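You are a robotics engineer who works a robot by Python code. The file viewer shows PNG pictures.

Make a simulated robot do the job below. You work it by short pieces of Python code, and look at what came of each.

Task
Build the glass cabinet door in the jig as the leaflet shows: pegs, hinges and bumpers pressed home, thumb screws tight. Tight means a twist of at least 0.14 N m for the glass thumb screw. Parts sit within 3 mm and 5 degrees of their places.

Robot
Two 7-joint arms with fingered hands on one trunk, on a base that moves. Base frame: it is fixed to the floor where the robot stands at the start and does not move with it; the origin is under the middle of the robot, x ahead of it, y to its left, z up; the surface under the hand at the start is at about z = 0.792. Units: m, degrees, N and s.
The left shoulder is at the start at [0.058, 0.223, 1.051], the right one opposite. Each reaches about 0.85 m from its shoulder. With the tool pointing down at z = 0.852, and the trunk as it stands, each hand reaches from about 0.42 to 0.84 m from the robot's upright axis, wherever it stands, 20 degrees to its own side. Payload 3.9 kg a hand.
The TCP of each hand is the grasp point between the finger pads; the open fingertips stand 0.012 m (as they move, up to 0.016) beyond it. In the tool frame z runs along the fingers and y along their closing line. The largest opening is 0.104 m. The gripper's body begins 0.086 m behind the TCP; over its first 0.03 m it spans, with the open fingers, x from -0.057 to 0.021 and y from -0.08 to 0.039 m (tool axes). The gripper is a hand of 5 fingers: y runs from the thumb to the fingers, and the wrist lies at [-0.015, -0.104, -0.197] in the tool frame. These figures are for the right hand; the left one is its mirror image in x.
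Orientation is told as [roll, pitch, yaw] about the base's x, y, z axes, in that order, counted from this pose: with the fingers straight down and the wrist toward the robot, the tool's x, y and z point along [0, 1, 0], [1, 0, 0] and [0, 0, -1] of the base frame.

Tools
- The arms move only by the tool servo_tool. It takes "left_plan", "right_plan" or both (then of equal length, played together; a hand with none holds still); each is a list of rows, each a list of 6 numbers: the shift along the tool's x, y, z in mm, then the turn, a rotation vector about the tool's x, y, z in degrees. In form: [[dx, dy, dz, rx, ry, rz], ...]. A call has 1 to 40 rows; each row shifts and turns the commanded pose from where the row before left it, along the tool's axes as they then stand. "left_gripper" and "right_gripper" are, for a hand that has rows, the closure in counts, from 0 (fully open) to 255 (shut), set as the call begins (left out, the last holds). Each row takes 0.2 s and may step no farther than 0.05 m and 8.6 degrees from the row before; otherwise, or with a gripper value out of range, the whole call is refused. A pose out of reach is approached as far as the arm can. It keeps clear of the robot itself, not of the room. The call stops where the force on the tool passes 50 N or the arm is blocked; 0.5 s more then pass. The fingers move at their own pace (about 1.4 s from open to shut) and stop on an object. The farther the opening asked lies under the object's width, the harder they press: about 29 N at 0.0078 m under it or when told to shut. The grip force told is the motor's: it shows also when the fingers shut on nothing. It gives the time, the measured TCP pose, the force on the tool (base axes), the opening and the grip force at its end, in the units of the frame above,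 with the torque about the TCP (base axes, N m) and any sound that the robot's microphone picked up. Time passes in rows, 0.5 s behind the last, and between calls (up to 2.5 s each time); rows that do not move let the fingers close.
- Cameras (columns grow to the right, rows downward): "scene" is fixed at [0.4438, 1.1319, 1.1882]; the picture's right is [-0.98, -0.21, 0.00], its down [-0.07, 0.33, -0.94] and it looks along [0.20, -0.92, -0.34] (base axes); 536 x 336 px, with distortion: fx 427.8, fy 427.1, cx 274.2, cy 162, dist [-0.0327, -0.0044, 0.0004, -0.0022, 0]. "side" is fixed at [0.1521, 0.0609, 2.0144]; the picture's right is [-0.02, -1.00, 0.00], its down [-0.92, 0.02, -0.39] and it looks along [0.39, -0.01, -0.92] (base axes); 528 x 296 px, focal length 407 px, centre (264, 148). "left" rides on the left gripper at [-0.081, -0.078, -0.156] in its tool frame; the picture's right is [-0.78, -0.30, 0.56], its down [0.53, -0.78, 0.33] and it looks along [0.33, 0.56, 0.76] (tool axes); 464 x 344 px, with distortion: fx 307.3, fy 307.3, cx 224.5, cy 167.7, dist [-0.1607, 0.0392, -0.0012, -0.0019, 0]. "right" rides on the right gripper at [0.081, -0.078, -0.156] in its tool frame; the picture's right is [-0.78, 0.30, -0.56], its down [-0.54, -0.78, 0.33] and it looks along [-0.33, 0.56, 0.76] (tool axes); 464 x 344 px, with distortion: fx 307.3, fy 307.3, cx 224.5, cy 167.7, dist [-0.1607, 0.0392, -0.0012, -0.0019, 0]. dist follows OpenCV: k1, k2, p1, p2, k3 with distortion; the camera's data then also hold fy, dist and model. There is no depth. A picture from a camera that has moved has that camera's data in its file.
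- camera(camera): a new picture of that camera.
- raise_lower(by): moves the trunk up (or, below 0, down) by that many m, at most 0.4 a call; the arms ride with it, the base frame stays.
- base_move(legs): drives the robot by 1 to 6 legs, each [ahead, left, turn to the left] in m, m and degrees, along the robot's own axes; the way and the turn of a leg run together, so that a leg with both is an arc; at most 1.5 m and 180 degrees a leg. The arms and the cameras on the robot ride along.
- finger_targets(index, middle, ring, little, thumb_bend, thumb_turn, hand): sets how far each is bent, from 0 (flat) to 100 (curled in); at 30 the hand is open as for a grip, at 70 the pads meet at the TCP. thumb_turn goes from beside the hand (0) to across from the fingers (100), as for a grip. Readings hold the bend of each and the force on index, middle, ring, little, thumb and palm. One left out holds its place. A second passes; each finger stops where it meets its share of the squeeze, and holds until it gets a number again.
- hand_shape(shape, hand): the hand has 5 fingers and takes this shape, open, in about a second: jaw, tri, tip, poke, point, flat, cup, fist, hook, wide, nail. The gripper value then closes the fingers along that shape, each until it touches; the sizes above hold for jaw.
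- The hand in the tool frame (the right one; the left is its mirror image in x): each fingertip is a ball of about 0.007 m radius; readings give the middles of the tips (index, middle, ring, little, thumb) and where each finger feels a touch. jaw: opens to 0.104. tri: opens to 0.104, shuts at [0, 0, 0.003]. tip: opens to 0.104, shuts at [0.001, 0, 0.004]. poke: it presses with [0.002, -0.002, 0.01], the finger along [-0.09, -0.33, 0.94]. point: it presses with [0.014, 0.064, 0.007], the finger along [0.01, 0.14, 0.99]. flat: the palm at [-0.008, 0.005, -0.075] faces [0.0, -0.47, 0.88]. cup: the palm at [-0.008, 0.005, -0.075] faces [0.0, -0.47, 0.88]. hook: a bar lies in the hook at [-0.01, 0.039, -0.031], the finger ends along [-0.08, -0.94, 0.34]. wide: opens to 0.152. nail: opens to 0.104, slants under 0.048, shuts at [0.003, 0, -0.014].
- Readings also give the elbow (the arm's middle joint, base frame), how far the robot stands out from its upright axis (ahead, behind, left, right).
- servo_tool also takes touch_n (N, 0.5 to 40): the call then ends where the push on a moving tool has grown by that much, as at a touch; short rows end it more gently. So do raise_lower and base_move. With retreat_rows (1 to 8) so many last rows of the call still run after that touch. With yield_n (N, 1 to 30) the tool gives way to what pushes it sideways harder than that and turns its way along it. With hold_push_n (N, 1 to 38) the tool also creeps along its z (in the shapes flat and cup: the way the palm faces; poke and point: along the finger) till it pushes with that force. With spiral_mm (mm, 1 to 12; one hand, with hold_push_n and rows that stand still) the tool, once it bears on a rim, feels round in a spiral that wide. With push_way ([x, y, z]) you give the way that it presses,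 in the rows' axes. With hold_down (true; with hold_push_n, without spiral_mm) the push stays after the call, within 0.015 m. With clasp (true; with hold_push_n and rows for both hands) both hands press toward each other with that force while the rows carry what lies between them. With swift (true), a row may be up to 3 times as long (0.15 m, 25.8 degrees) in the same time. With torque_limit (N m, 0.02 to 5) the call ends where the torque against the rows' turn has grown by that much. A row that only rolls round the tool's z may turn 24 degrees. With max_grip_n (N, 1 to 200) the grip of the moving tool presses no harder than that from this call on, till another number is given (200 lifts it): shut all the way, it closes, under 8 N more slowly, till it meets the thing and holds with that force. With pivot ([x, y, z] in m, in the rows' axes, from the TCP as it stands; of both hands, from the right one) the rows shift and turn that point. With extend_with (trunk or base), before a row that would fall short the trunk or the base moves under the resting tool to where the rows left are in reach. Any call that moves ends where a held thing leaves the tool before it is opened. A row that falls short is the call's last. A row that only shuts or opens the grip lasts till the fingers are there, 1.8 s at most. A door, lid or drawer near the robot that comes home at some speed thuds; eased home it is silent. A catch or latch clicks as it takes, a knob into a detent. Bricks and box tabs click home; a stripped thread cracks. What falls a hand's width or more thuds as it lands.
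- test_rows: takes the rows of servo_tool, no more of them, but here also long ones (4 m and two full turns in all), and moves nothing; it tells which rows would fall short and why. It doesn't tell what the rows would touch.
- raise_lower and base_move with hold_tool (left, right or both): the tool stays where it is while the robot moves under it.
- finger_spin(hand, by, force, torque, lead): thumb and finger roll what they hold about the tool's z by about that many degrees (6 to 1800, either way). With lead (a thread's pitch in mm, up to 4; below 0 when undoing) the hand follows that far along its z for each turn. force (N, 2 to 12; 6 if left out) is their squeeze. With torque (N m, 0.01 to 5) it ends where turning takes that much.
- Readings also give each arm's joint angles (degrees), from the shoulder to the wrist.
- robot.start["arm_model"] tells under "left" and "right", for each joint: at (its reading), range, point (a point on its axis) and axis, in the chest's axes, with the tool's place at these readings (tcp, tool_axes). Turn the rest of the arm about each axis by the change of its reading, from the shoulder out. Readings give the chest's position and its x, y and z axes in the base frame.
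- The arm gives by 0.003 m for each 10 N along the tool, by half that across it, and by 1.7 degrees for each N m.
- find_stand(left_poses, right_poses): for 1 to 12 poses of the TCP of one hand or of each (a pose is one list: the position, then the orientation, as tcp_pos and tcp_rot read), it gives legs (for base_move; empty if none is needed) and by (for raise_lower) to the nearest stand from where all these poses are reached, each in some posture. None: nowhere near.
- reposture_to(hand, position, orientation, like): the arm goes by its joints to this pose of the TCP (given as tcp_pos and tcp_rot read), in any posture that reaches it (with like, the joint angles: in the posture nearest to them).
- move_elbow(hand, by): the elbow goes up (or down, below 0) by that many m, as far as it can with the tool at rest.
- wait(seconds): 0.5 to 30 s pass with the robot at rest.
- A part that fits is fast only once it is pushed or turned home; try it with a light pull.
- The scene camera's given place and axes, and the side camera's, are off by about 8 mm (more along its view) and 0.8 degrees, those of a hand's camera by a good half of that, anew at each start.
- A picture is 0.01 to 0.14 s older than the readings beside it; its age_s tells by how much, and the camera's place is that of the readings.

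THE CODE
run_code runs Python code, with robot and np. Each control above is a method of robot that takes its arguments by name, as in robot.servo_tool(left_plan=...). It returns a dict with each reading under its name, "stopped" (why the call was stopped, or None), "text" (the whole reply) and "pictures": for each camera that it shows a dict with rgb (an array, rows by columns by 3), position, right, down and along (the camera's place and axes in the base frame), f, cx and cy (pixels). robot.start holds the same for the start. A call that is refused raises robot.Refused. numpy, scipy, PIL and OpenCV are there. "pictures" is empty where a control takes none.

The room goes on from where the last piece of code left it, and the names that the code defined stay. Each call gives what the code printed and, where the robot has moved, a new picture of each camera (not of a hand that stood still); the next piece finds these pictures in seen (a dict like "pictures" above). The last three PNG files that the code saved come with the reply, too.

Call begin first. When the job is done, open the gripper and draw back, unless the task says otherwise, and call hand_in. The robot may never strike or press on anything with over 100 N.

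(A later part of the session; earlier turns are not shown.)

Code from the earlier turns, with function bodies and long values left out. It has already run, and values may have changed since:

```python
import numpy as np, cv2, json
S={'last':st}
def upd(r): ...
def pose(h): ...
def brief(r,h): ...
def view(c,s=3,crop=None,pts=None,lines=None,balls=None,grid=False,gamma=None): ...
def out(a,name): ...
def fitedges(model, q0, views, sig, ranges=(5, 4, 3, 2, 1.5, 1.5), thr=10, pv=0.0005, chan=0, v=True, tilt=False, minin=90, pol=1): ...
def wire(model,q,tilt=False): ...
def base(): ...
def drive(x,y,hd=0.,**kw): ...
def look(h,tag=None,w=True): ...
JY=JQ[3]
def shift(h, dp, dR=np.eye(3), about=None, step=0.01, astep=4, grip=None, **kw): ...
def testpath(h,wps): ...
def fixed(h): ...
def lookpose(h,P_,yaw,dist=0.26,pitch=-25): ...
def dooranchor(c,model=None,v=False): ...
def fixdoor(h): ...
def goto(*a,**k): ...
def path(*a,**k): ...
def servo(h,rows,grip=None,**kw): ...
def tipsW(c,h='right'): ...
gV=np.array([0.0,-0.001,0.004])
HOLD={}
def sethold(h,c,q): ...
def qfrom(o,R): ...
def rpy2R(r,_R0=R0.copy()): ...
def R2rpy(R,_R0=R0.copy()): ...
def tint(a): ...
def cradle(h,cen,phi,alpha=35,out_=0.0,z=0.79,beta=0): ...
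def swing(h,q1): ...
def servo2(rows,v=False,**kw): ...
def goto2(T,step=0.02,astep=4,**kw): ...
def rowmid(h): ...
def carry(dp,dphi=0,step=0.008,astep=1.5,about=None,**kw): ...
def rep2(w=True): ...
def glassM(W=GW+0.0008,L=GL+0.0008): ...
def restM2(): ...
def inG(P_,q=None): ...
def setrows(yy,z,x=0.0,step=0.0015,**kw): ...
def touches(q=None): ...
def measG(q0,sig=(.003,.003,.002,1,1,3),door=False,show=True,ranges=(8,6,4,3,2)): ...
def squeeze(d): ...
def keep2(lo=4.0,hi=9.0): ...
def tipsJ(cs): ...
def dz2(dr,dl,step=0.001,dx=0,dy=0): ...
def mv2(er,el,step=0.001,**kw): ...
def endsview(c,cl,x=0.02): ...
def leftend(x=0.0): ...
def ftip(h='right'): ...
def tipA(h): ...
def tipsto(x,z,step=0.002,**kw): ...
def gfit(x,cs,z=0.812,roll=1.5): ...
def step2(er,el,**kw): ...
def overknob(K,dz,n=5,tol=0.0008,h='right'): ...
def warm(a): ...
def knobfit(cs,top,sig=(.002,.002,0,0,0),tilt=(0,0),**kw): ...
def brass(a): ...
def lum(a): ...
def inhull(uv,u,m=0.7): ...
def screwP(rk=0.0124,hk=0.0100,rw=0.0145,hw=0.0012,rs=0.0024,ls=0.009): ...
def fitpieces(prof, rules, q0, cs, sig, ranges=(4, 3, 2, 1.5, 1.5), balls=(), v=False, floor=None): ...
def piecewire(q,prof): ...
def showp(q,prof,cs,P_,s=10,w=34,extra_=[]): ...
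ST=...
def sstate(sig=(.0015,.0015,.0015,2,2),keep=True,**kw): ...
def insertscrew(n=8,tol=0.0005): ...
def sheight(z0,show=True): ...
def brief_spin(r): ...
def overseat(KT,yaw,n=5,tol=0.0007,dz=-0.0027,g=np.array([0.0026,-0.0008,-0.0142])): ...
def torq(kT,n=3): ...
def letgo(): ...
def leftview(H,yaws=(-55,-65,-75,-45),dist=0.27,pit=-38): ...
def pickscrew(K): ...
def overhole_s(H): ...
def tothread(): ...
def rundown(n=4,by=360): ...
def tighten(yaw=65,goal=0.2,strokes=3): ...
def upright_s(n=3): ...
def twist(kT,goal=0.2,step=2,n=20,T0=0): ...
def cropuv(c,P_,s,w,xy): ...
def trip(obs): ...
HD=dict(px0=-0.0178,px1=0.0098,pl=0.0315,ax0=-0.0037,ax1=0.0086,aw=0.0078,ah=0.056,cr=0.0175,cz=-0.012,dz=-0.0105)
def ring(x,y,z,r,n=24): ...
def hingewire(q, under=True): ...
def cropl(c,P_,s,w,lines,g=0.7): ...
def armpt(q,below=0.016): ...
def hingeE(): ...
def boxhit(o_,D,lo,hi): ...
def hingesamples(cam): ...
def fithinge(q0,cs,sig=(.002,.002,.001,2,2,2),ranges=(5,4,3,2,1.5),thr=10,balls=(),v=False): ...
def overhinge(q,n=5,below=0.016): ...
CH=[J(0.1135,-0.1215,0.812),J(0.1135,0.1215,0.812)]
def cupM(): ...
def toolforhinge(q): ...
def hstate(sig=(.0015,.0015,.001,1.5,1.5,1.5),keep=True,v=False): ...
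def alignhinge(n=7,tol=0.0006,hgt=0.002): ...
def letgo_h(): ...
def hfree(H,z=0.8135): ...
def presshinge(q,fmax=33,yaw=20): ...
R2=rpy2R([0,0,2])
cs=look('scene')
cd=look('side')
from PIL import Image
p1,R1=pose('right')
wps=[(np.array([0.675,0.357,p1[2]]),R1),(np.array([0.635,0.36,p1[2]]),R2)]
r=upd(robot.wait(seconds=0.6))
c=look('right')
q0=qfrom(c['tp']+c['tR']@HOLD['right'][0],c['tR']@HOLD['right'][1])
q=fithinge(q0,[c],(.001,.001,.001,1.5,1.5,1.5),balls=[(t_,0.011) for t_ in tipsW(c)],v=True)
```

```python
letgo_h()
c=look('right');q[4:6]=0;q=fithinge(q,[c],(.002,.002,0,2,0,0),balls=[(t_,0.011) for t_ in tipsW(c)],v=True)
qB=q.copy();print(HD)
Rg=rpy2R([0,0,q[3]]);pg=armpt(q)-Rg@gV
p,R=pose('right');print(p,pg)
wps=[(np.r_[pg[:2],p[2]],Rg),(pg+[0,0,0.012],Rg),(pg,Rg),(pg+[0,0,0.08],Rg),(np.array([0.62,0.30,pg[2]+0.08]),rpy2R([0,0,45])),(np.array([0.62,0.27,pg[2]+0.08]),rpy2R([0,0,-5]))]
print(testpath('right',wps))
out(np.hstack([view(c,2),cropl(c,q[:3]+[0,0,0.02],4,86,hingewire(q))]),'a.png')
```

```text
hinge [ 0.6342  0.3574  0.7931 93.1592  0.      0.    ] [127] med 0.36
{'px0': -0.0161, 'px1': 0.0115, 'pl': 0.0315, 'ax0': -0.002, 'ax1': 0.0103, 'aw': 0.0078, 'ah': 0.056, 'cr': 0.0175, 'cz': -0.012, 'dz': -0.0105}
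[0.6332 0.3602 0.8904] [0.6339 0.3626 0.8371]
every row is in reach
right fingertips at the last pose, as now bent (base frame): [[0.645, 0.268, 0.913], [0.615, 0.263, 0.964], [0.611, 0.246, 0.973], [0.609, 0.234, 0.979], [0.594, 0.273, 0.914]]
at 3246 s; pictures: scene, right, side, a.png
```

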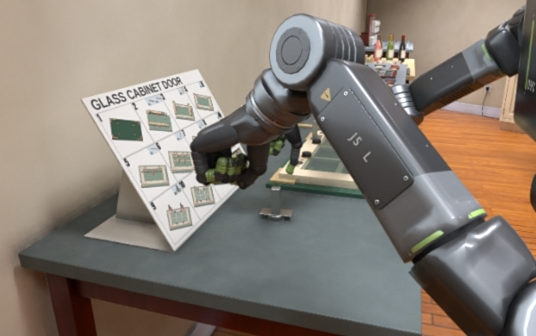

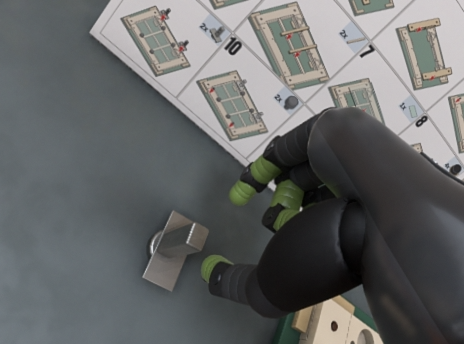

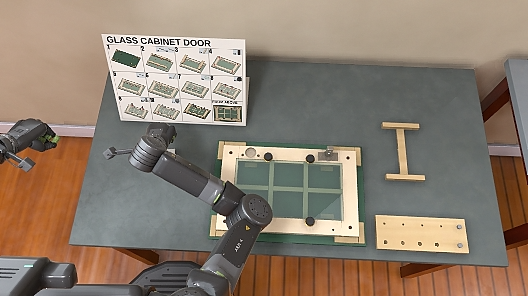

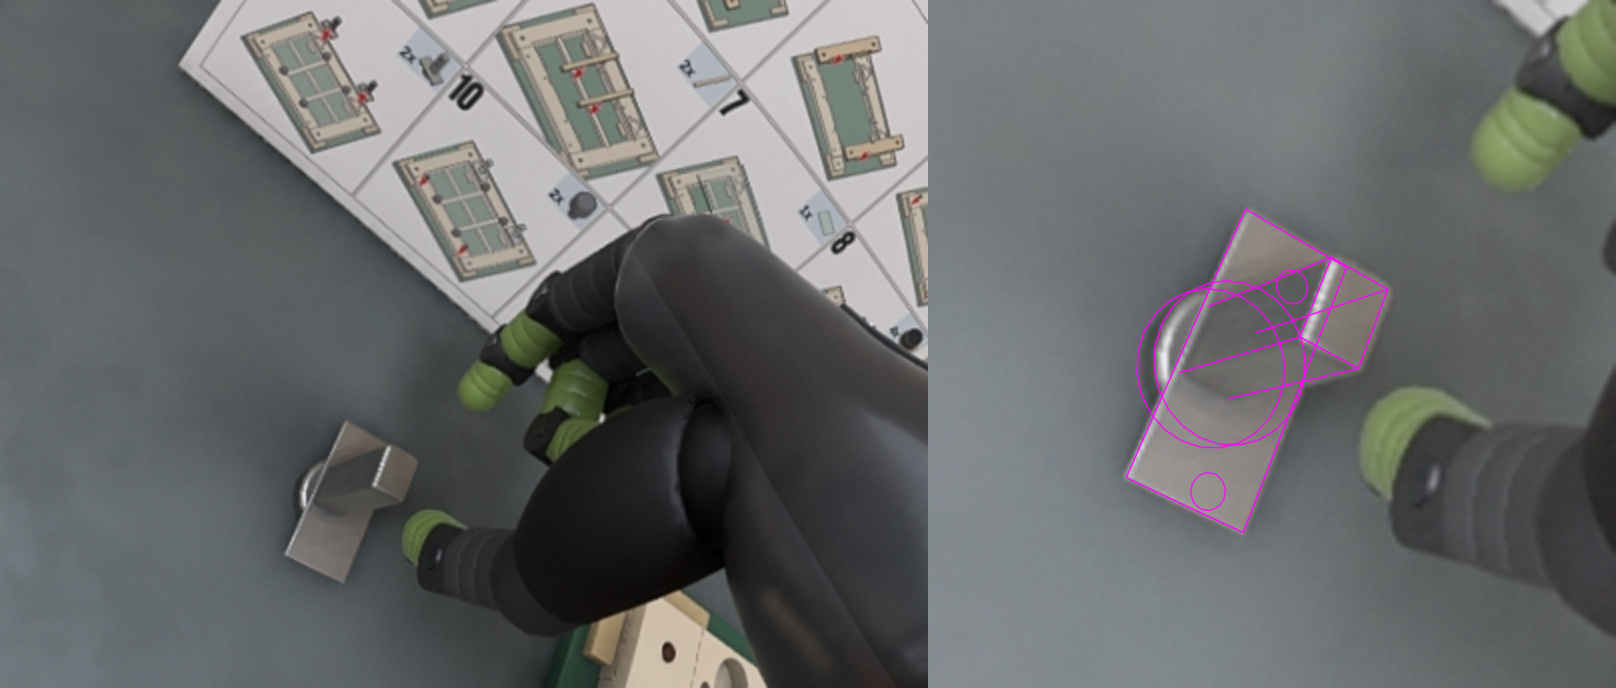

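```python
r=path('right',wps[:1],step=0.012,astep=5)
c=look('right');q=fithinge(qB,[c],(.003,.003,0,2,0,0),balls=[(t_,0.011) for t_ in tipsW(c)],v=True)
im0=cropl(c,q[:3]+[0,0,0.02],4,86,hingewire(q))
pg=armpt(q)-Rg@gV
r=goto('right',pg+[0,0,0.024],Rg,step=0.008)
c,q=overhinge(q)
out(np.hstack([im0,cropl(c,q[:3]+[0,0,0.02],4,86,hingewire(q))]),'a.png');print(q)
```

```text
right pos [0.6334, 0.3623, 0.8893] rot [-0.2, 0.2, 93.0] F [-0.1, 0.6, -0.4] T [0.0, -0.01, -0.01] w 0.0361 gf 0.0 ff [0.0, 0.0, 0.0, 0.0, 0.0, 0.1] stopped None {}
hinge [ 0.6349  0.357   0.7931 92.3636  0.      0.    ] [135] med 0.25
right pos [0.6348, 0.3624, 0.8628] rot [-0.2, 0.2, 92.9] F [-0.7, -0.4, 0.8] T [0.01, 0.04, -0.02] w 0.0361 gf 0.1 ff [0.0, 0.0, 0.1, 0.1, 0.1, 0.0] stopped None {}
  off [ 1.1 -0.5 25.1] yaw -0.6
  off [ 0.  -1.2  0.5] yaw -0.2
  off [0.  0.5 1.1] yaw -0.2
[ 0.6347  0.3577  0.7931 92.7614  0.      0.    ]
at 3257 s; pictures: scene, right, side, a.png
```

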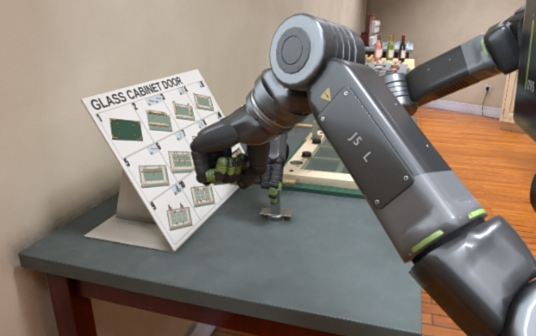

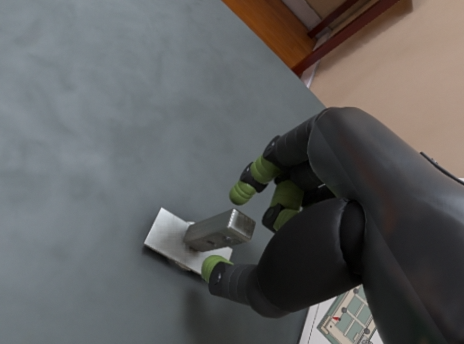

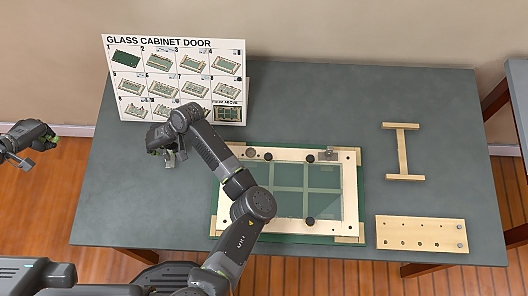

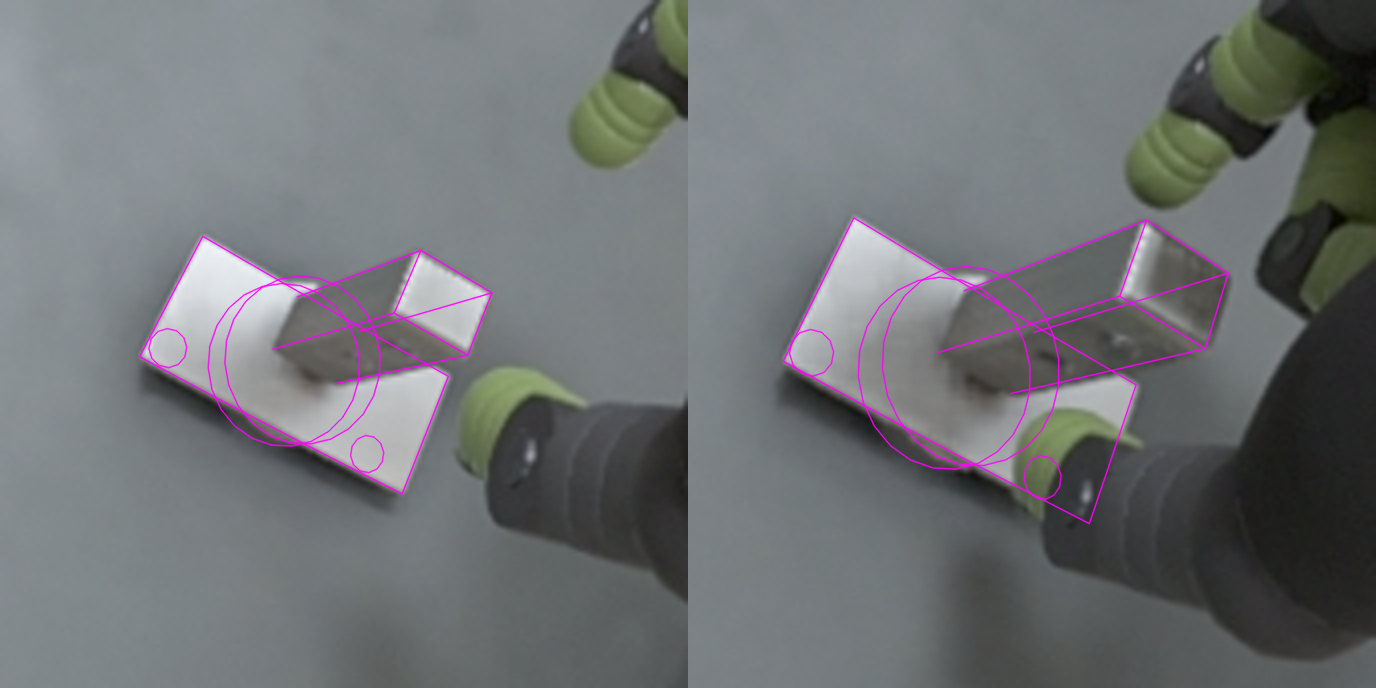

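```python
r=servo('right',[[0]*6],255,max_grip_n=10);r=upd(robot.wait(seconds=1));brief(r,'right')
c=look('right');q=fithinge(q,[c],(.002,.002,.0005,2,1,1),balls=[(t_,0.011) for t_ in tipsW(c)],v=True);sethold('right',c,q);im0=cropl(c,q[:3]+[0,0,0.02],4,86,hingewire(q))
assert 0.008<r['right_opening']<0.016 if 'right_opening' in r else True
r=shift('right',[0,0,0.02],step=0.004);r=shift('right',[0,0,0.06],step=0.01);brief(r,'right')
c=look('right');q0=qfrom(c['tp']+c['tR']@HOLD['right'][0],c['tR']@HOLD['right'][1]);q=fithinge(q0,[c],(.001,.001,.001,1.5,1.5,1.5),balls=[(t_,0.011) for t_ in tipsW(c)],v=True);print(q0.round(4))
out(np.hstack([im0,cropl(c,q[:3]+[0,0,0.02],4,86,hingewire(q))]),'a.png')
```

```text
right pos [0.6342, 0.3626, 0.8394] rot [-0.2, 0.2, 92.9] F [-0.3, 0.1, 0.2] T [0.02, 0.0, -0.02] w 0.0077 gf 9.7 ff [9.8, 0.0, 0.0, 0.0, 9.8, 0.0] stopped None {}
hinge [ 0.6345  0.3568  0.7934 94.3978 -0.1713  0.6057] [99] med 0.25
right pos [0.6359, 0.3621, 0.9165] rot [0.0, -0.2, 93.4] F [1.2, -0.7, -0.8] T [-0.04, 0.01, 0.01] w 0.0077 gf 9.8 ff [9.7, 0.1, 0.0, 0.0, 9.7, 0.1] stopped None {}
hinge [ 0.635   0.3563  0.8721 93.2924 -0.2817  0.8375] [101] med 0.11
[ 0.6353  0.3569  0.8716 94.7883 -0.0481  0.0662]
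at 3265 s; pictures: scene, right, side, a.png
```

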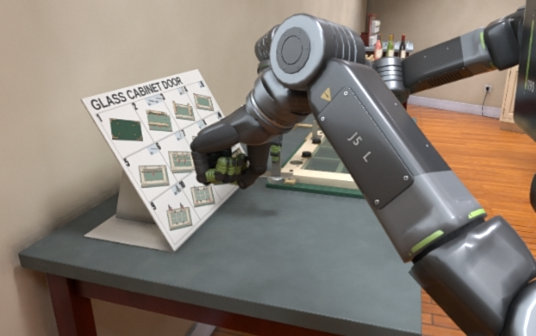

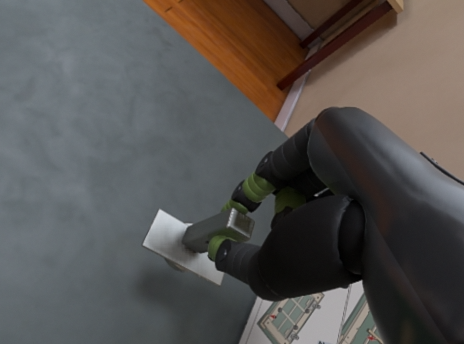

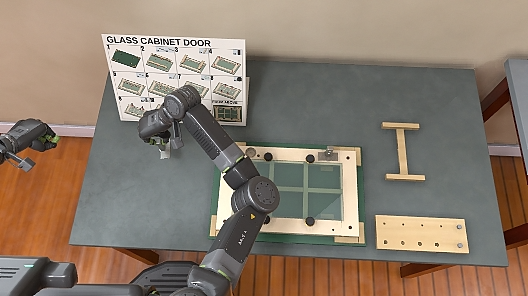

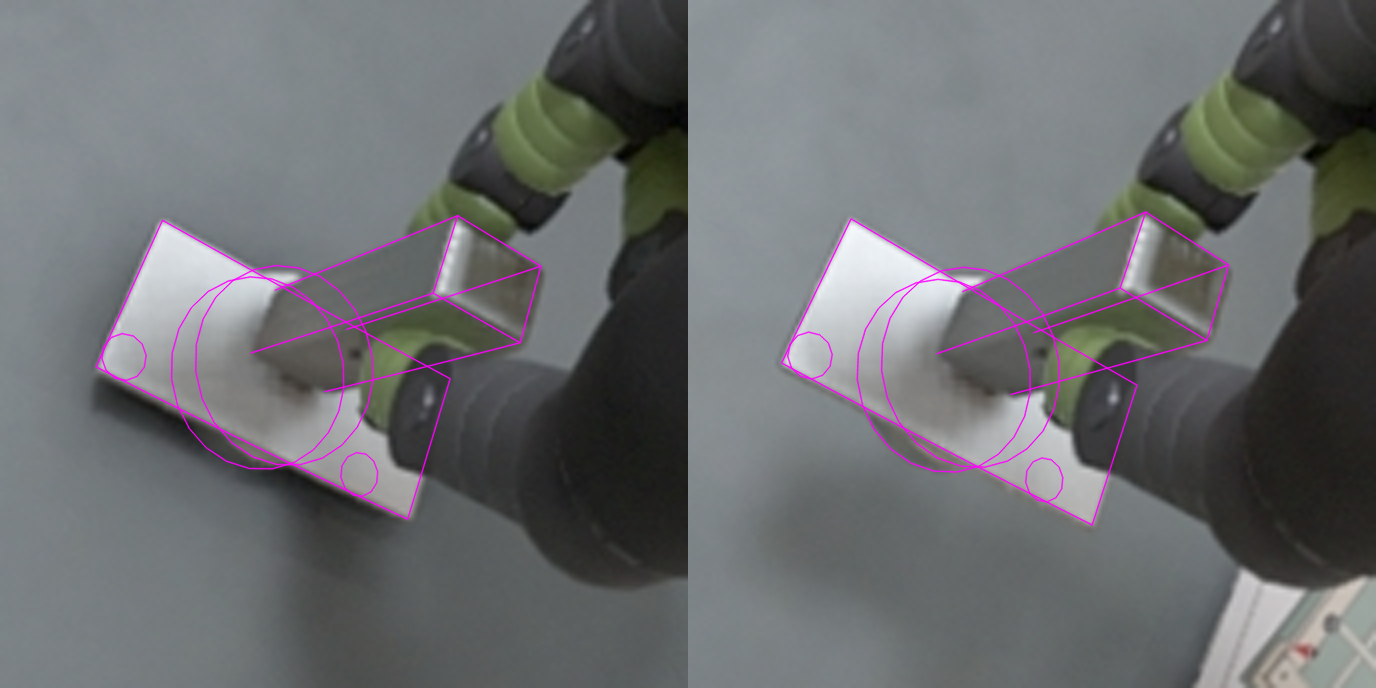

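```python
sethold('right',c,q)
z=pose('right')[0][2]
r=path('right',[(np.array([0.62,0.30,z]),rpy2R([0,0,45])),(np.array([0.63,0.27,z]),rpy2R([0,0,-4]))],step=0.012,astep=4)
drive(0.08,0.2)
print(pose('right')[0],pose('left')[0])
H=np.array(CH[1]);print(H)
for yaw in(-50,-60,-70,-80,-90):
    for dist,pitch in((0.28,-33),(0.26,-40)):
        p=lookpose('left',H+[0,0,0.005],yaw,dist,pitch)
        print(yaw,dist,pitch,np.round(p[0],3) if isinstance(p,tuple) else p, testpath('left',[p])[:160].replace('\n',' | '))
```

```text
right pos [0.6291, 0.2696, 0.9167] rot [-0.2, -0.4, -4.2] F [0.6, -0.9, -0.1] T [0.01, 0.0, 0.02] w 0.0083 gf 10.0 ff [9.5, 0.1, 0.1, 0.1, 9.5, 0.1] stopped None {}
base [ 0.0776  0.1998 -1.9   ] None {}
[0.576  0.0344 0.9178] [0.5688 0.4209 0.9521]
[0.6399 0.0955 0.812 ]
-50 0.28 -33 [0.637 0.237 0.867] every row is in reach | left fingertips at the last pose, as now bent (base frame): [[0.609, 0.261, 0.913], [0.62, 0.272, 0.911], [0.627, 0.285, 0.914], [0.636, 0
-50 0.26 -40 [0.645 0.226 0.846] every row is in reach | left fingertips at the last pose, as now bent (base frame): [[0.613, 0.254, 0.888], [0.625, 0.265, 0.886], [0.632, 0.278, 0.888], [0.64, 0
-60 0.28 -33 [0.661 0.235 0.867] every row is in reach | left fingertips at the last pose, as now bent (base frame): [[0.638, 0.264, 0.913], [0.651, 0.273, 0.911], [0.66, 0.284, 0.914], [0.671, 0
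-60 0.26 -40 [0.667 0.223 0.846] every row is in reach | left fingertips at the last pose, as now bent (base frame): [[0.641, 0.256, 0.888], [0.654, 0.265, 0.886], [0.664, 0.277, 0.888], [0.674, 
-70 0.28 -33 [0.685 0.23  0.867] every row is in reach | left fingertips at the last pose, as now bent (base frame): [[0.667, 0.261, 0.913], [0.681, 0.268, 0.912], [0.693, 0.278, 0.914], [0.704, 
-70 0.26 -40 [0.689 0.217 0.846] every row is in reach | left fingertips at the last pose, as now bent (base frame): [[0.669, 0.253, 0.888], [0.684, 0.26, 0.886], [0.695, 0.27, 0.888], [0.706, 0.
-80 0.28 -33 [0.708 0.22  0.867] every row is in reach | left fingertips at the last pose, as now bent (base frame): [[0.695, 0.254, 0.914], [0.711, 0.258, 0.912], [0.724, 0.266, 0.914], [0.736, 
-80 0.26 -40 [0.709 0.206 0.846] every row is in reach | left fingertips at the last pose, as now bent (base frame): [[0.696, 0.246, 0.888], [0.712, 0.249, 0.886], [0.724, 0.257, 0.888], [0.737, 
-90 0.28 -33 [0.728 0.206 0.867] left hand would fall short: row 9 (row 9: the arm is stretched; short by 0.018 m and 5.0 degrees; the last pose is in reach with the trunk moved by -0.15 m; wit
-90 0.26 -40 [0.727 0.192 0.846] left hand would fall short: row 10 (row 10: the arm is stretched; short by 0.028 m and 7.0 degrees; the last pose is in reach with the trunk moved by -0.15 m; w
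at 3272 s; pictures: scene, right, left, side
```

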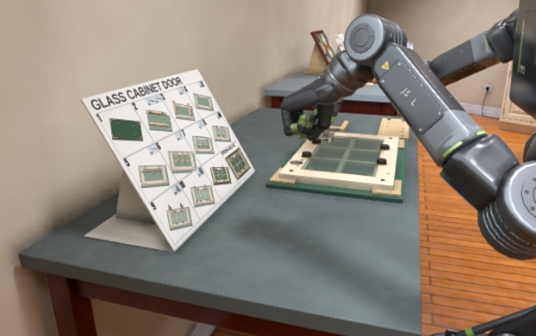

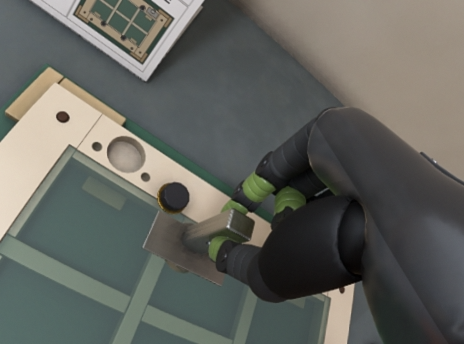

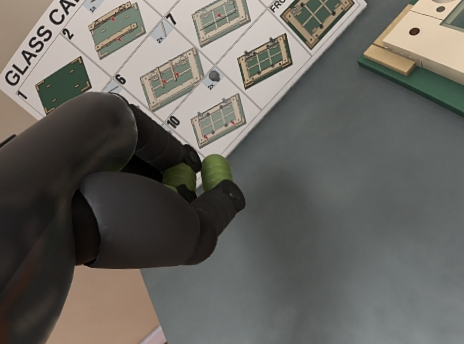

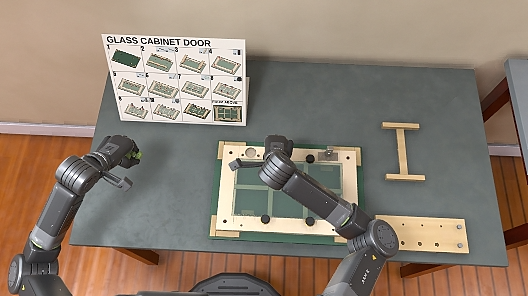

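```python
pl_,Rl_=lookpose('left',H+[0,0,0.005],-60,0.28,-33)
r=path('left',[(pl_+[0,0.02,0.03],Rl_),(pl_,Rl_)],step=0.02,astep=5)
cl=fixdoor('left')
pt,Rt=toolforhinge(np.r_[H[:2],0.864,JY,0,0]);print(pt,R2rpy(Rt))
c=look('right');dooranchor(c)
out(np.hstack([view(c,2,lines=wire(cupM,np.r_[H,JY])),view(cl,2,lines=wire(cupM,np.r_[H,JY]))]),'a.png')
```

```text
left pos [0.6591, 0.236, 0.8654] rot [-0.2, -32.8, -59.9] F [-0.7, 1.4, -0.5] T [-0.04, 0.01, -0.01] w 0.096 gf 0.2 ff [0.1, 0.0, 0.1, 0.0, 0.0, 0.0] stopped None {}
[0.6448 0.0941 0.9086] [ 0.282  -1.1605 -3.9857]
at 3277 s; pictures: scene, left, side, a.png
```

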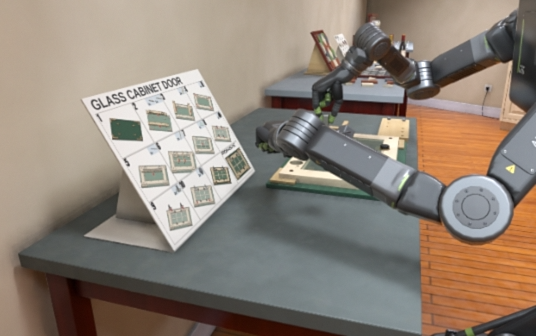

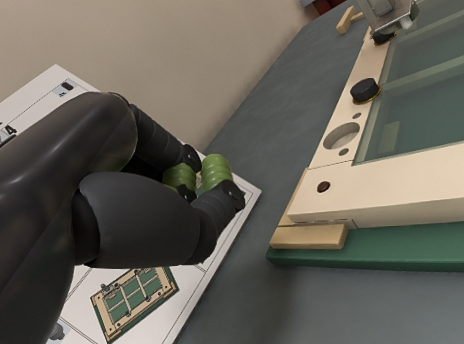

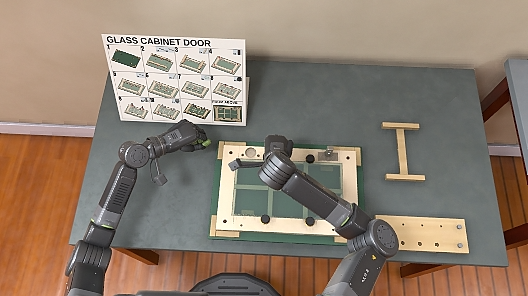

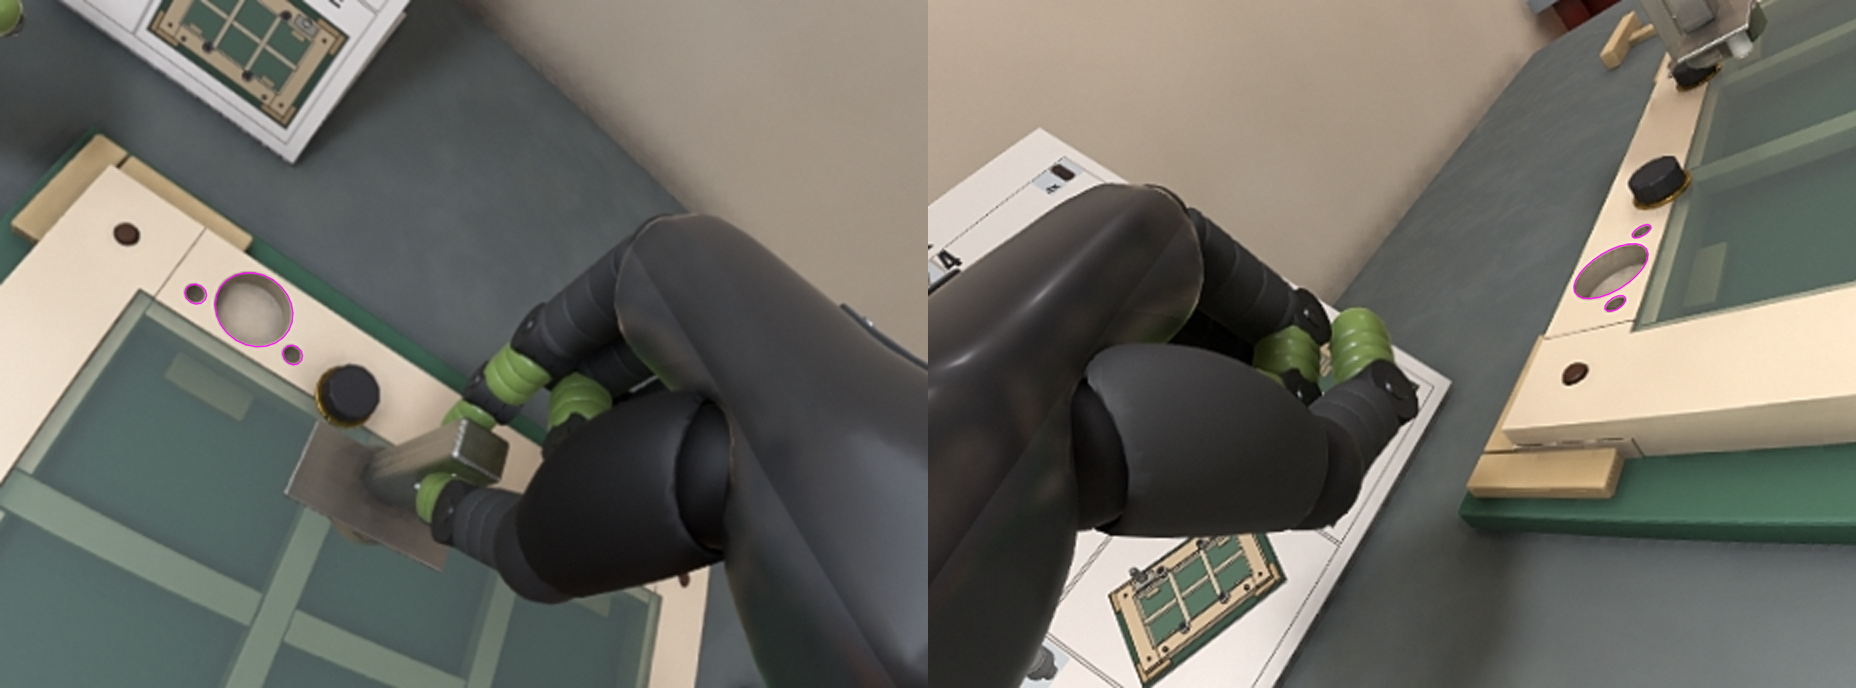

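```python
hl=fitedges(cupM,np.r_[H,JY],[cl['id']],[.002,.002,0,0],pv=1e-6)
hr0=fitedges(cupM,np.r_[H,JY],[c['id']],[.002,.002,0,0],pv=1e-6)
r=goto('right',pt,Rt,step=0.012)
c=look('right');print(dooranchor(c))
hr=fitedges(cupM,np.r_[H,JY],[c['id']],[.002,.002,0,0],pv=1e-6)
q0=qfrom(c['tp']+c['tR']@HOLD['right'][0],c['tR']@HOLD['right'][1]);q=fithinge(q0,[c],(.001,.001,.001,1.5,1.5,1.5),balls=[(t_,0.011) for t_ in tipsW(c)],v=True)
cl2=fixed('left');dooranchor(cl2)
out(np.hstack([view(c,2,lines=wire(cupM,hr)+hingewire(q)),view(cl2,2,lines=wire(cupM,hl)+hingewire(q))]),'a.png')
```

```text
fit [ 0.6398  0.0959  0.812  -4.021 ] n [48] med 0.11 offs [0.]
fit [ 0.6399  0.0959  0.812  -4.021 ] n [48] med 0.11 offs [0.]
right pos [0.6442, 0.0933, 0.9078] rot [0.1, -1.4, -3.8] F [0.0, -0.1, -0.3] T [0.02, 0.01, 0.04] w 0.0079 gf 9.7 ff [9.6, 0.1, 0.0, 0.1, 9.5, 0.1] stopped None {}
[-0.0002  0.      0.0012]
fit [ 0.64    0.0962  0.812  -4.021 ] n [34] med 0.15 offs [0.]
hinge [ 0.6376  0.0938  0.8641 -2.7442  0.3095  0.0112] [78] med 0.27
at 3280 s; pictures: scene, right, side, a.png
```

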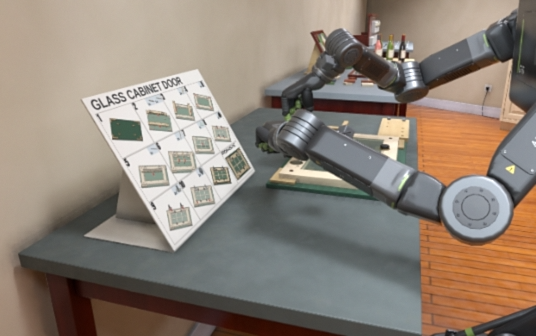

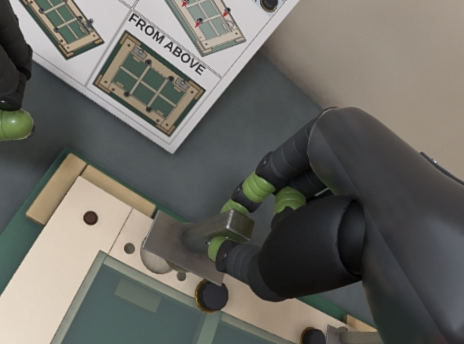

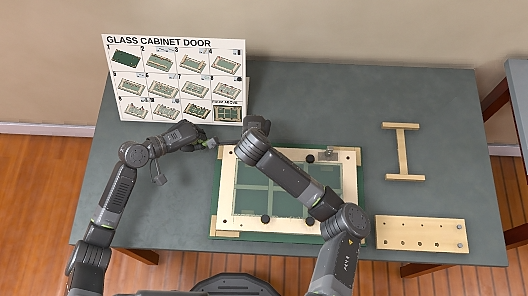

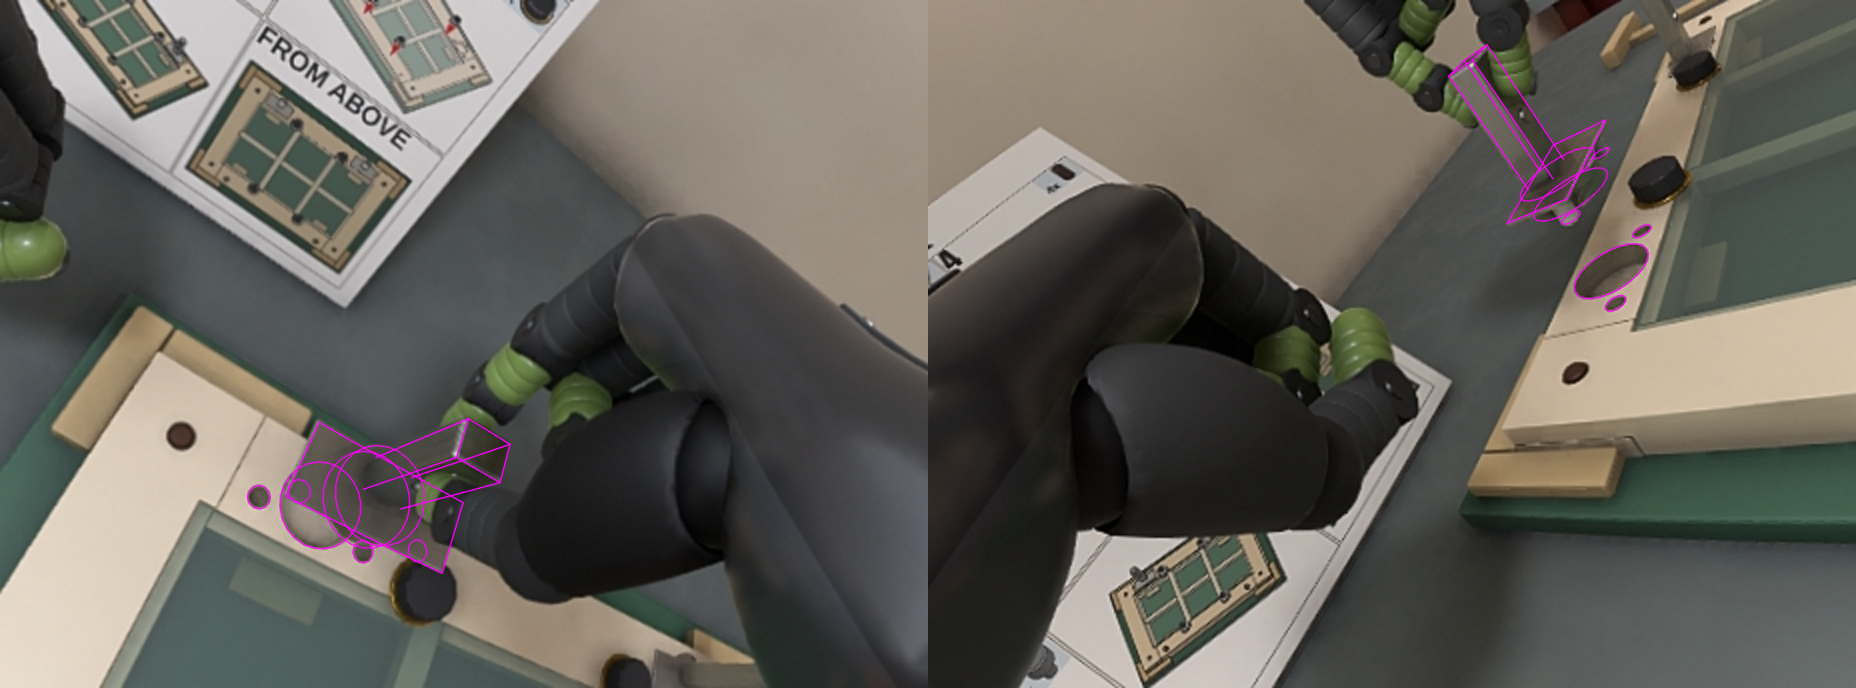

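```python
sethold('right',c,q)
ST['hp']=np.r_[(hr[:2]+hr0[:2])/2,0.812];ST['dl']=ST['hp']-hl[:3];print(ST['hp'],ST['dl'])
r=shift('right',[0.002,0.002,-0.028],step=0.005)
q,foot,im1=hstate(v=True)
q,foot,im2=alignhinge()
out(np.vstack([im1,im2]),'a.png')
```

```text
[0.6399 0.0961 0.812 ] [0.0001 0.0001 0.    ]
hinge [ 0.6405  0.0962  0.8361 -3.6253  0.352  -0.1258] [81, 94] med 0.38
  cup foot-hole [ 0.6  0.3 12.1] yaw 0.4 tilt [ 0.4 -0.1] F [ 0.   0.4 -0.8]
  cup foot-hole [ 0.7  0.1 12. ] yaw -0.0 tilt [ 0.3 -0.1] F [-0.6  0.2 -0.5]
  cup foot-hole [-0.6  0.6  3.1] yaw -0.1 tilt [-0.  -0.2] F [ 0.2  0.  -0.6]
  cup foot-hole [-0.5  0.9  1.9] yaw -1.7 tilt [ 0.  -0.5] F [ 0.2  0.2 -0.2]
  cup foot-hole [0.5 0.6 2.2] yaw -0.8 tilt [ 0.3 -0.1] F [ 0.4  0.4 -0.7]
  cup foot-hole [-0.  -1.4  0.3] yaw 1.7 tilt [-1.7 -0.5] F [-0.1 -0.2 -0.7]
  cup foot-hole [ 1.  -0.5  3. ] yaw 0.2 tilt [-0.3 -0.5] F [ 0.2  0.1 -0.8]
  cup foot-hole [ 0.3 -1.   1.7] yaw 0.2 tilt [-0.7 -0.5] F [ 0.1  0.2 -0.8]
  cup foot-hole [0.8 0.6 1.3] yaw -1.4 tilt [-0.1 -0.2] F [ 0.3 -0.  -0.3]
at 3293 s; pictures: scene, right, side, a.png
```

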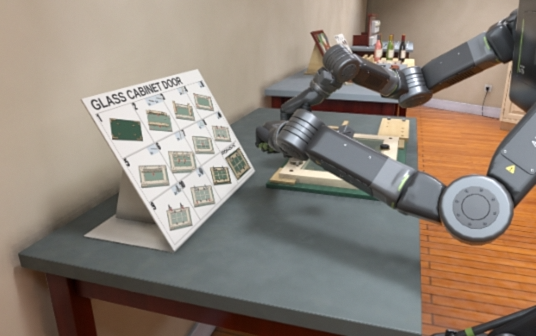

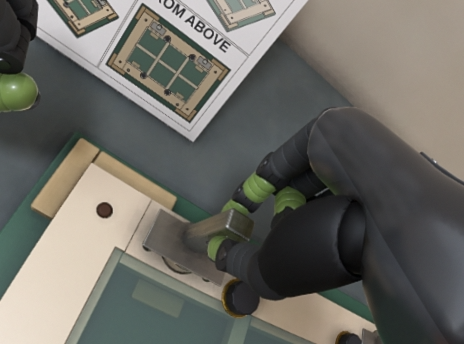

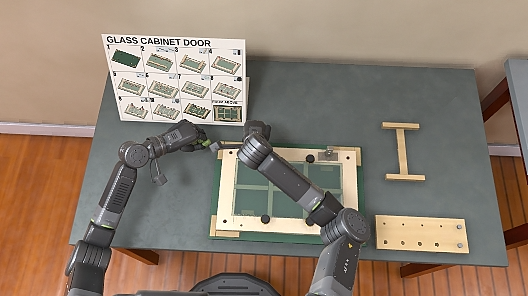

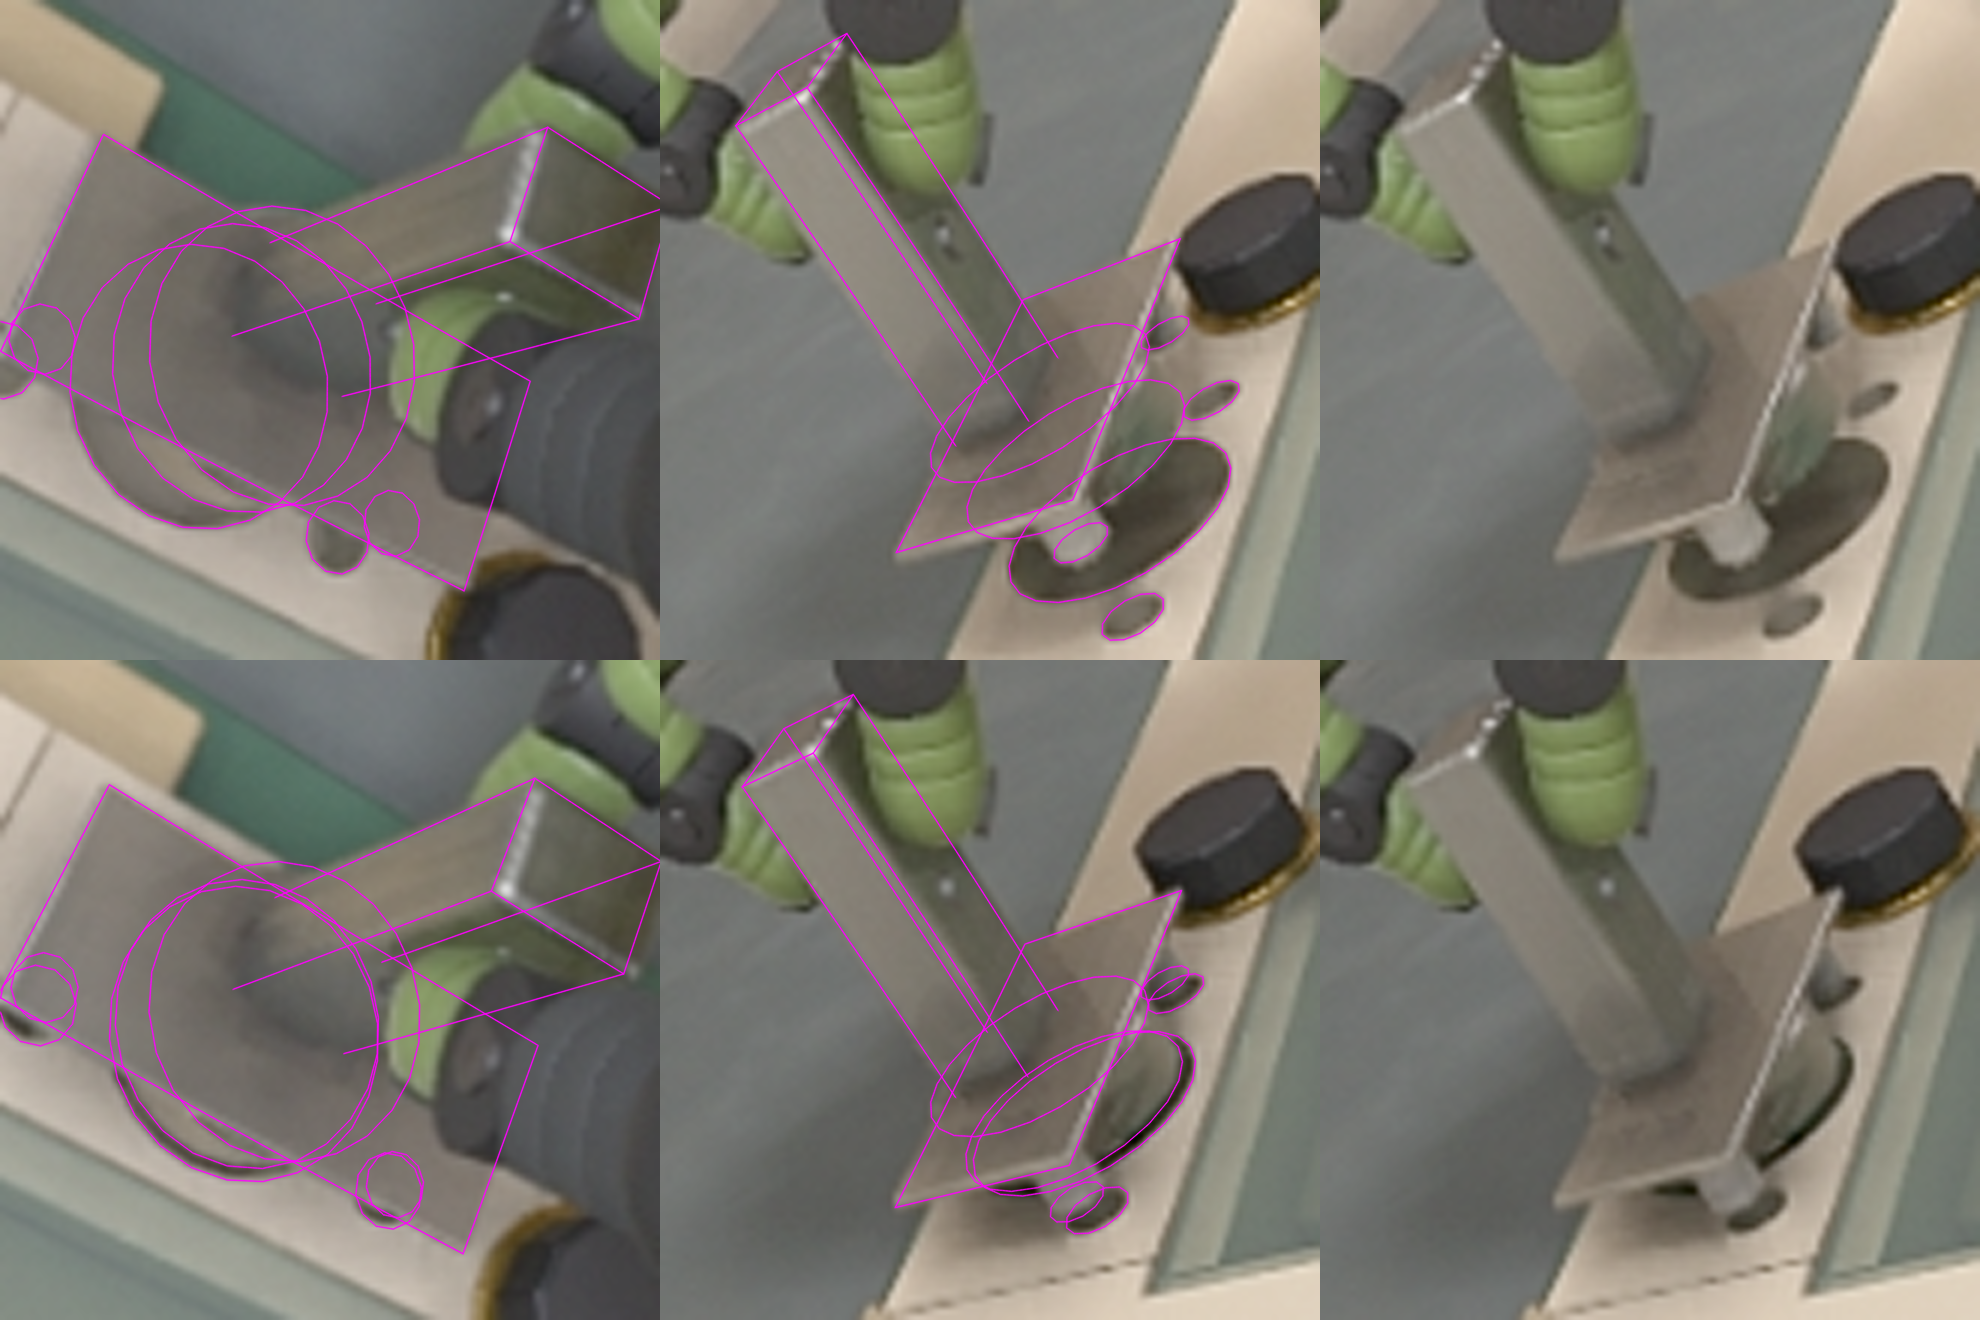

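```python
q,foot,im1=alignhinge(n=3,tol=0.0008)
r=shift('right',[0,0,-0.011],step=0.001,touch_n=2.5);brief(r,'right')
q,foot,im2=hstate()
out(np.vstack([im1,im2]),'a.png')
```

```text
cup foot-hole [0.7 0.7 1.5] yaw -1.5 tilt [-0.1 -0.2] F [-0.1 -0.3 -0.2]
  cup foot-hole [-1.1 -0.1  2.1] yaw 0.6 tilt [-0.2  0.3] F [-0.2  0.1 -0.6]
  cup foot-hole [0.7 0.1 1.8] yaw 1.0 tilt [-0.2  0.3] F [-0.2  0.  -0.5]
  cup foot-hole [-1.1  0.7  2.9] yaw -0.1 tilt [-0.2  0.4] F [-0.1  0.5 -0.8]
right pos [0.6456, 0.0945, 0.8662] rot [1.7, -0.4, -3.0] F [-0.4, 0.3, 0.0] T [0.01, -0.02, -0.02] w 0.0077 gf 10.0 ff [9.7, 0.0, 0.0, 0.0, 9.5, 0.0] stopped stopped in row 8 (right hand): the force on the tool changed by as much as was asked; the commanded pose now lies on the row's line, as far along as the tool got {}
  cup foot-hole [-0.5  0.5 -1.2] yaw -0.1 tilt [0.  0.6] F [-0.1 -0.2 -0.8]
at 3300 s; pictures: scene, right, side, a.png
```

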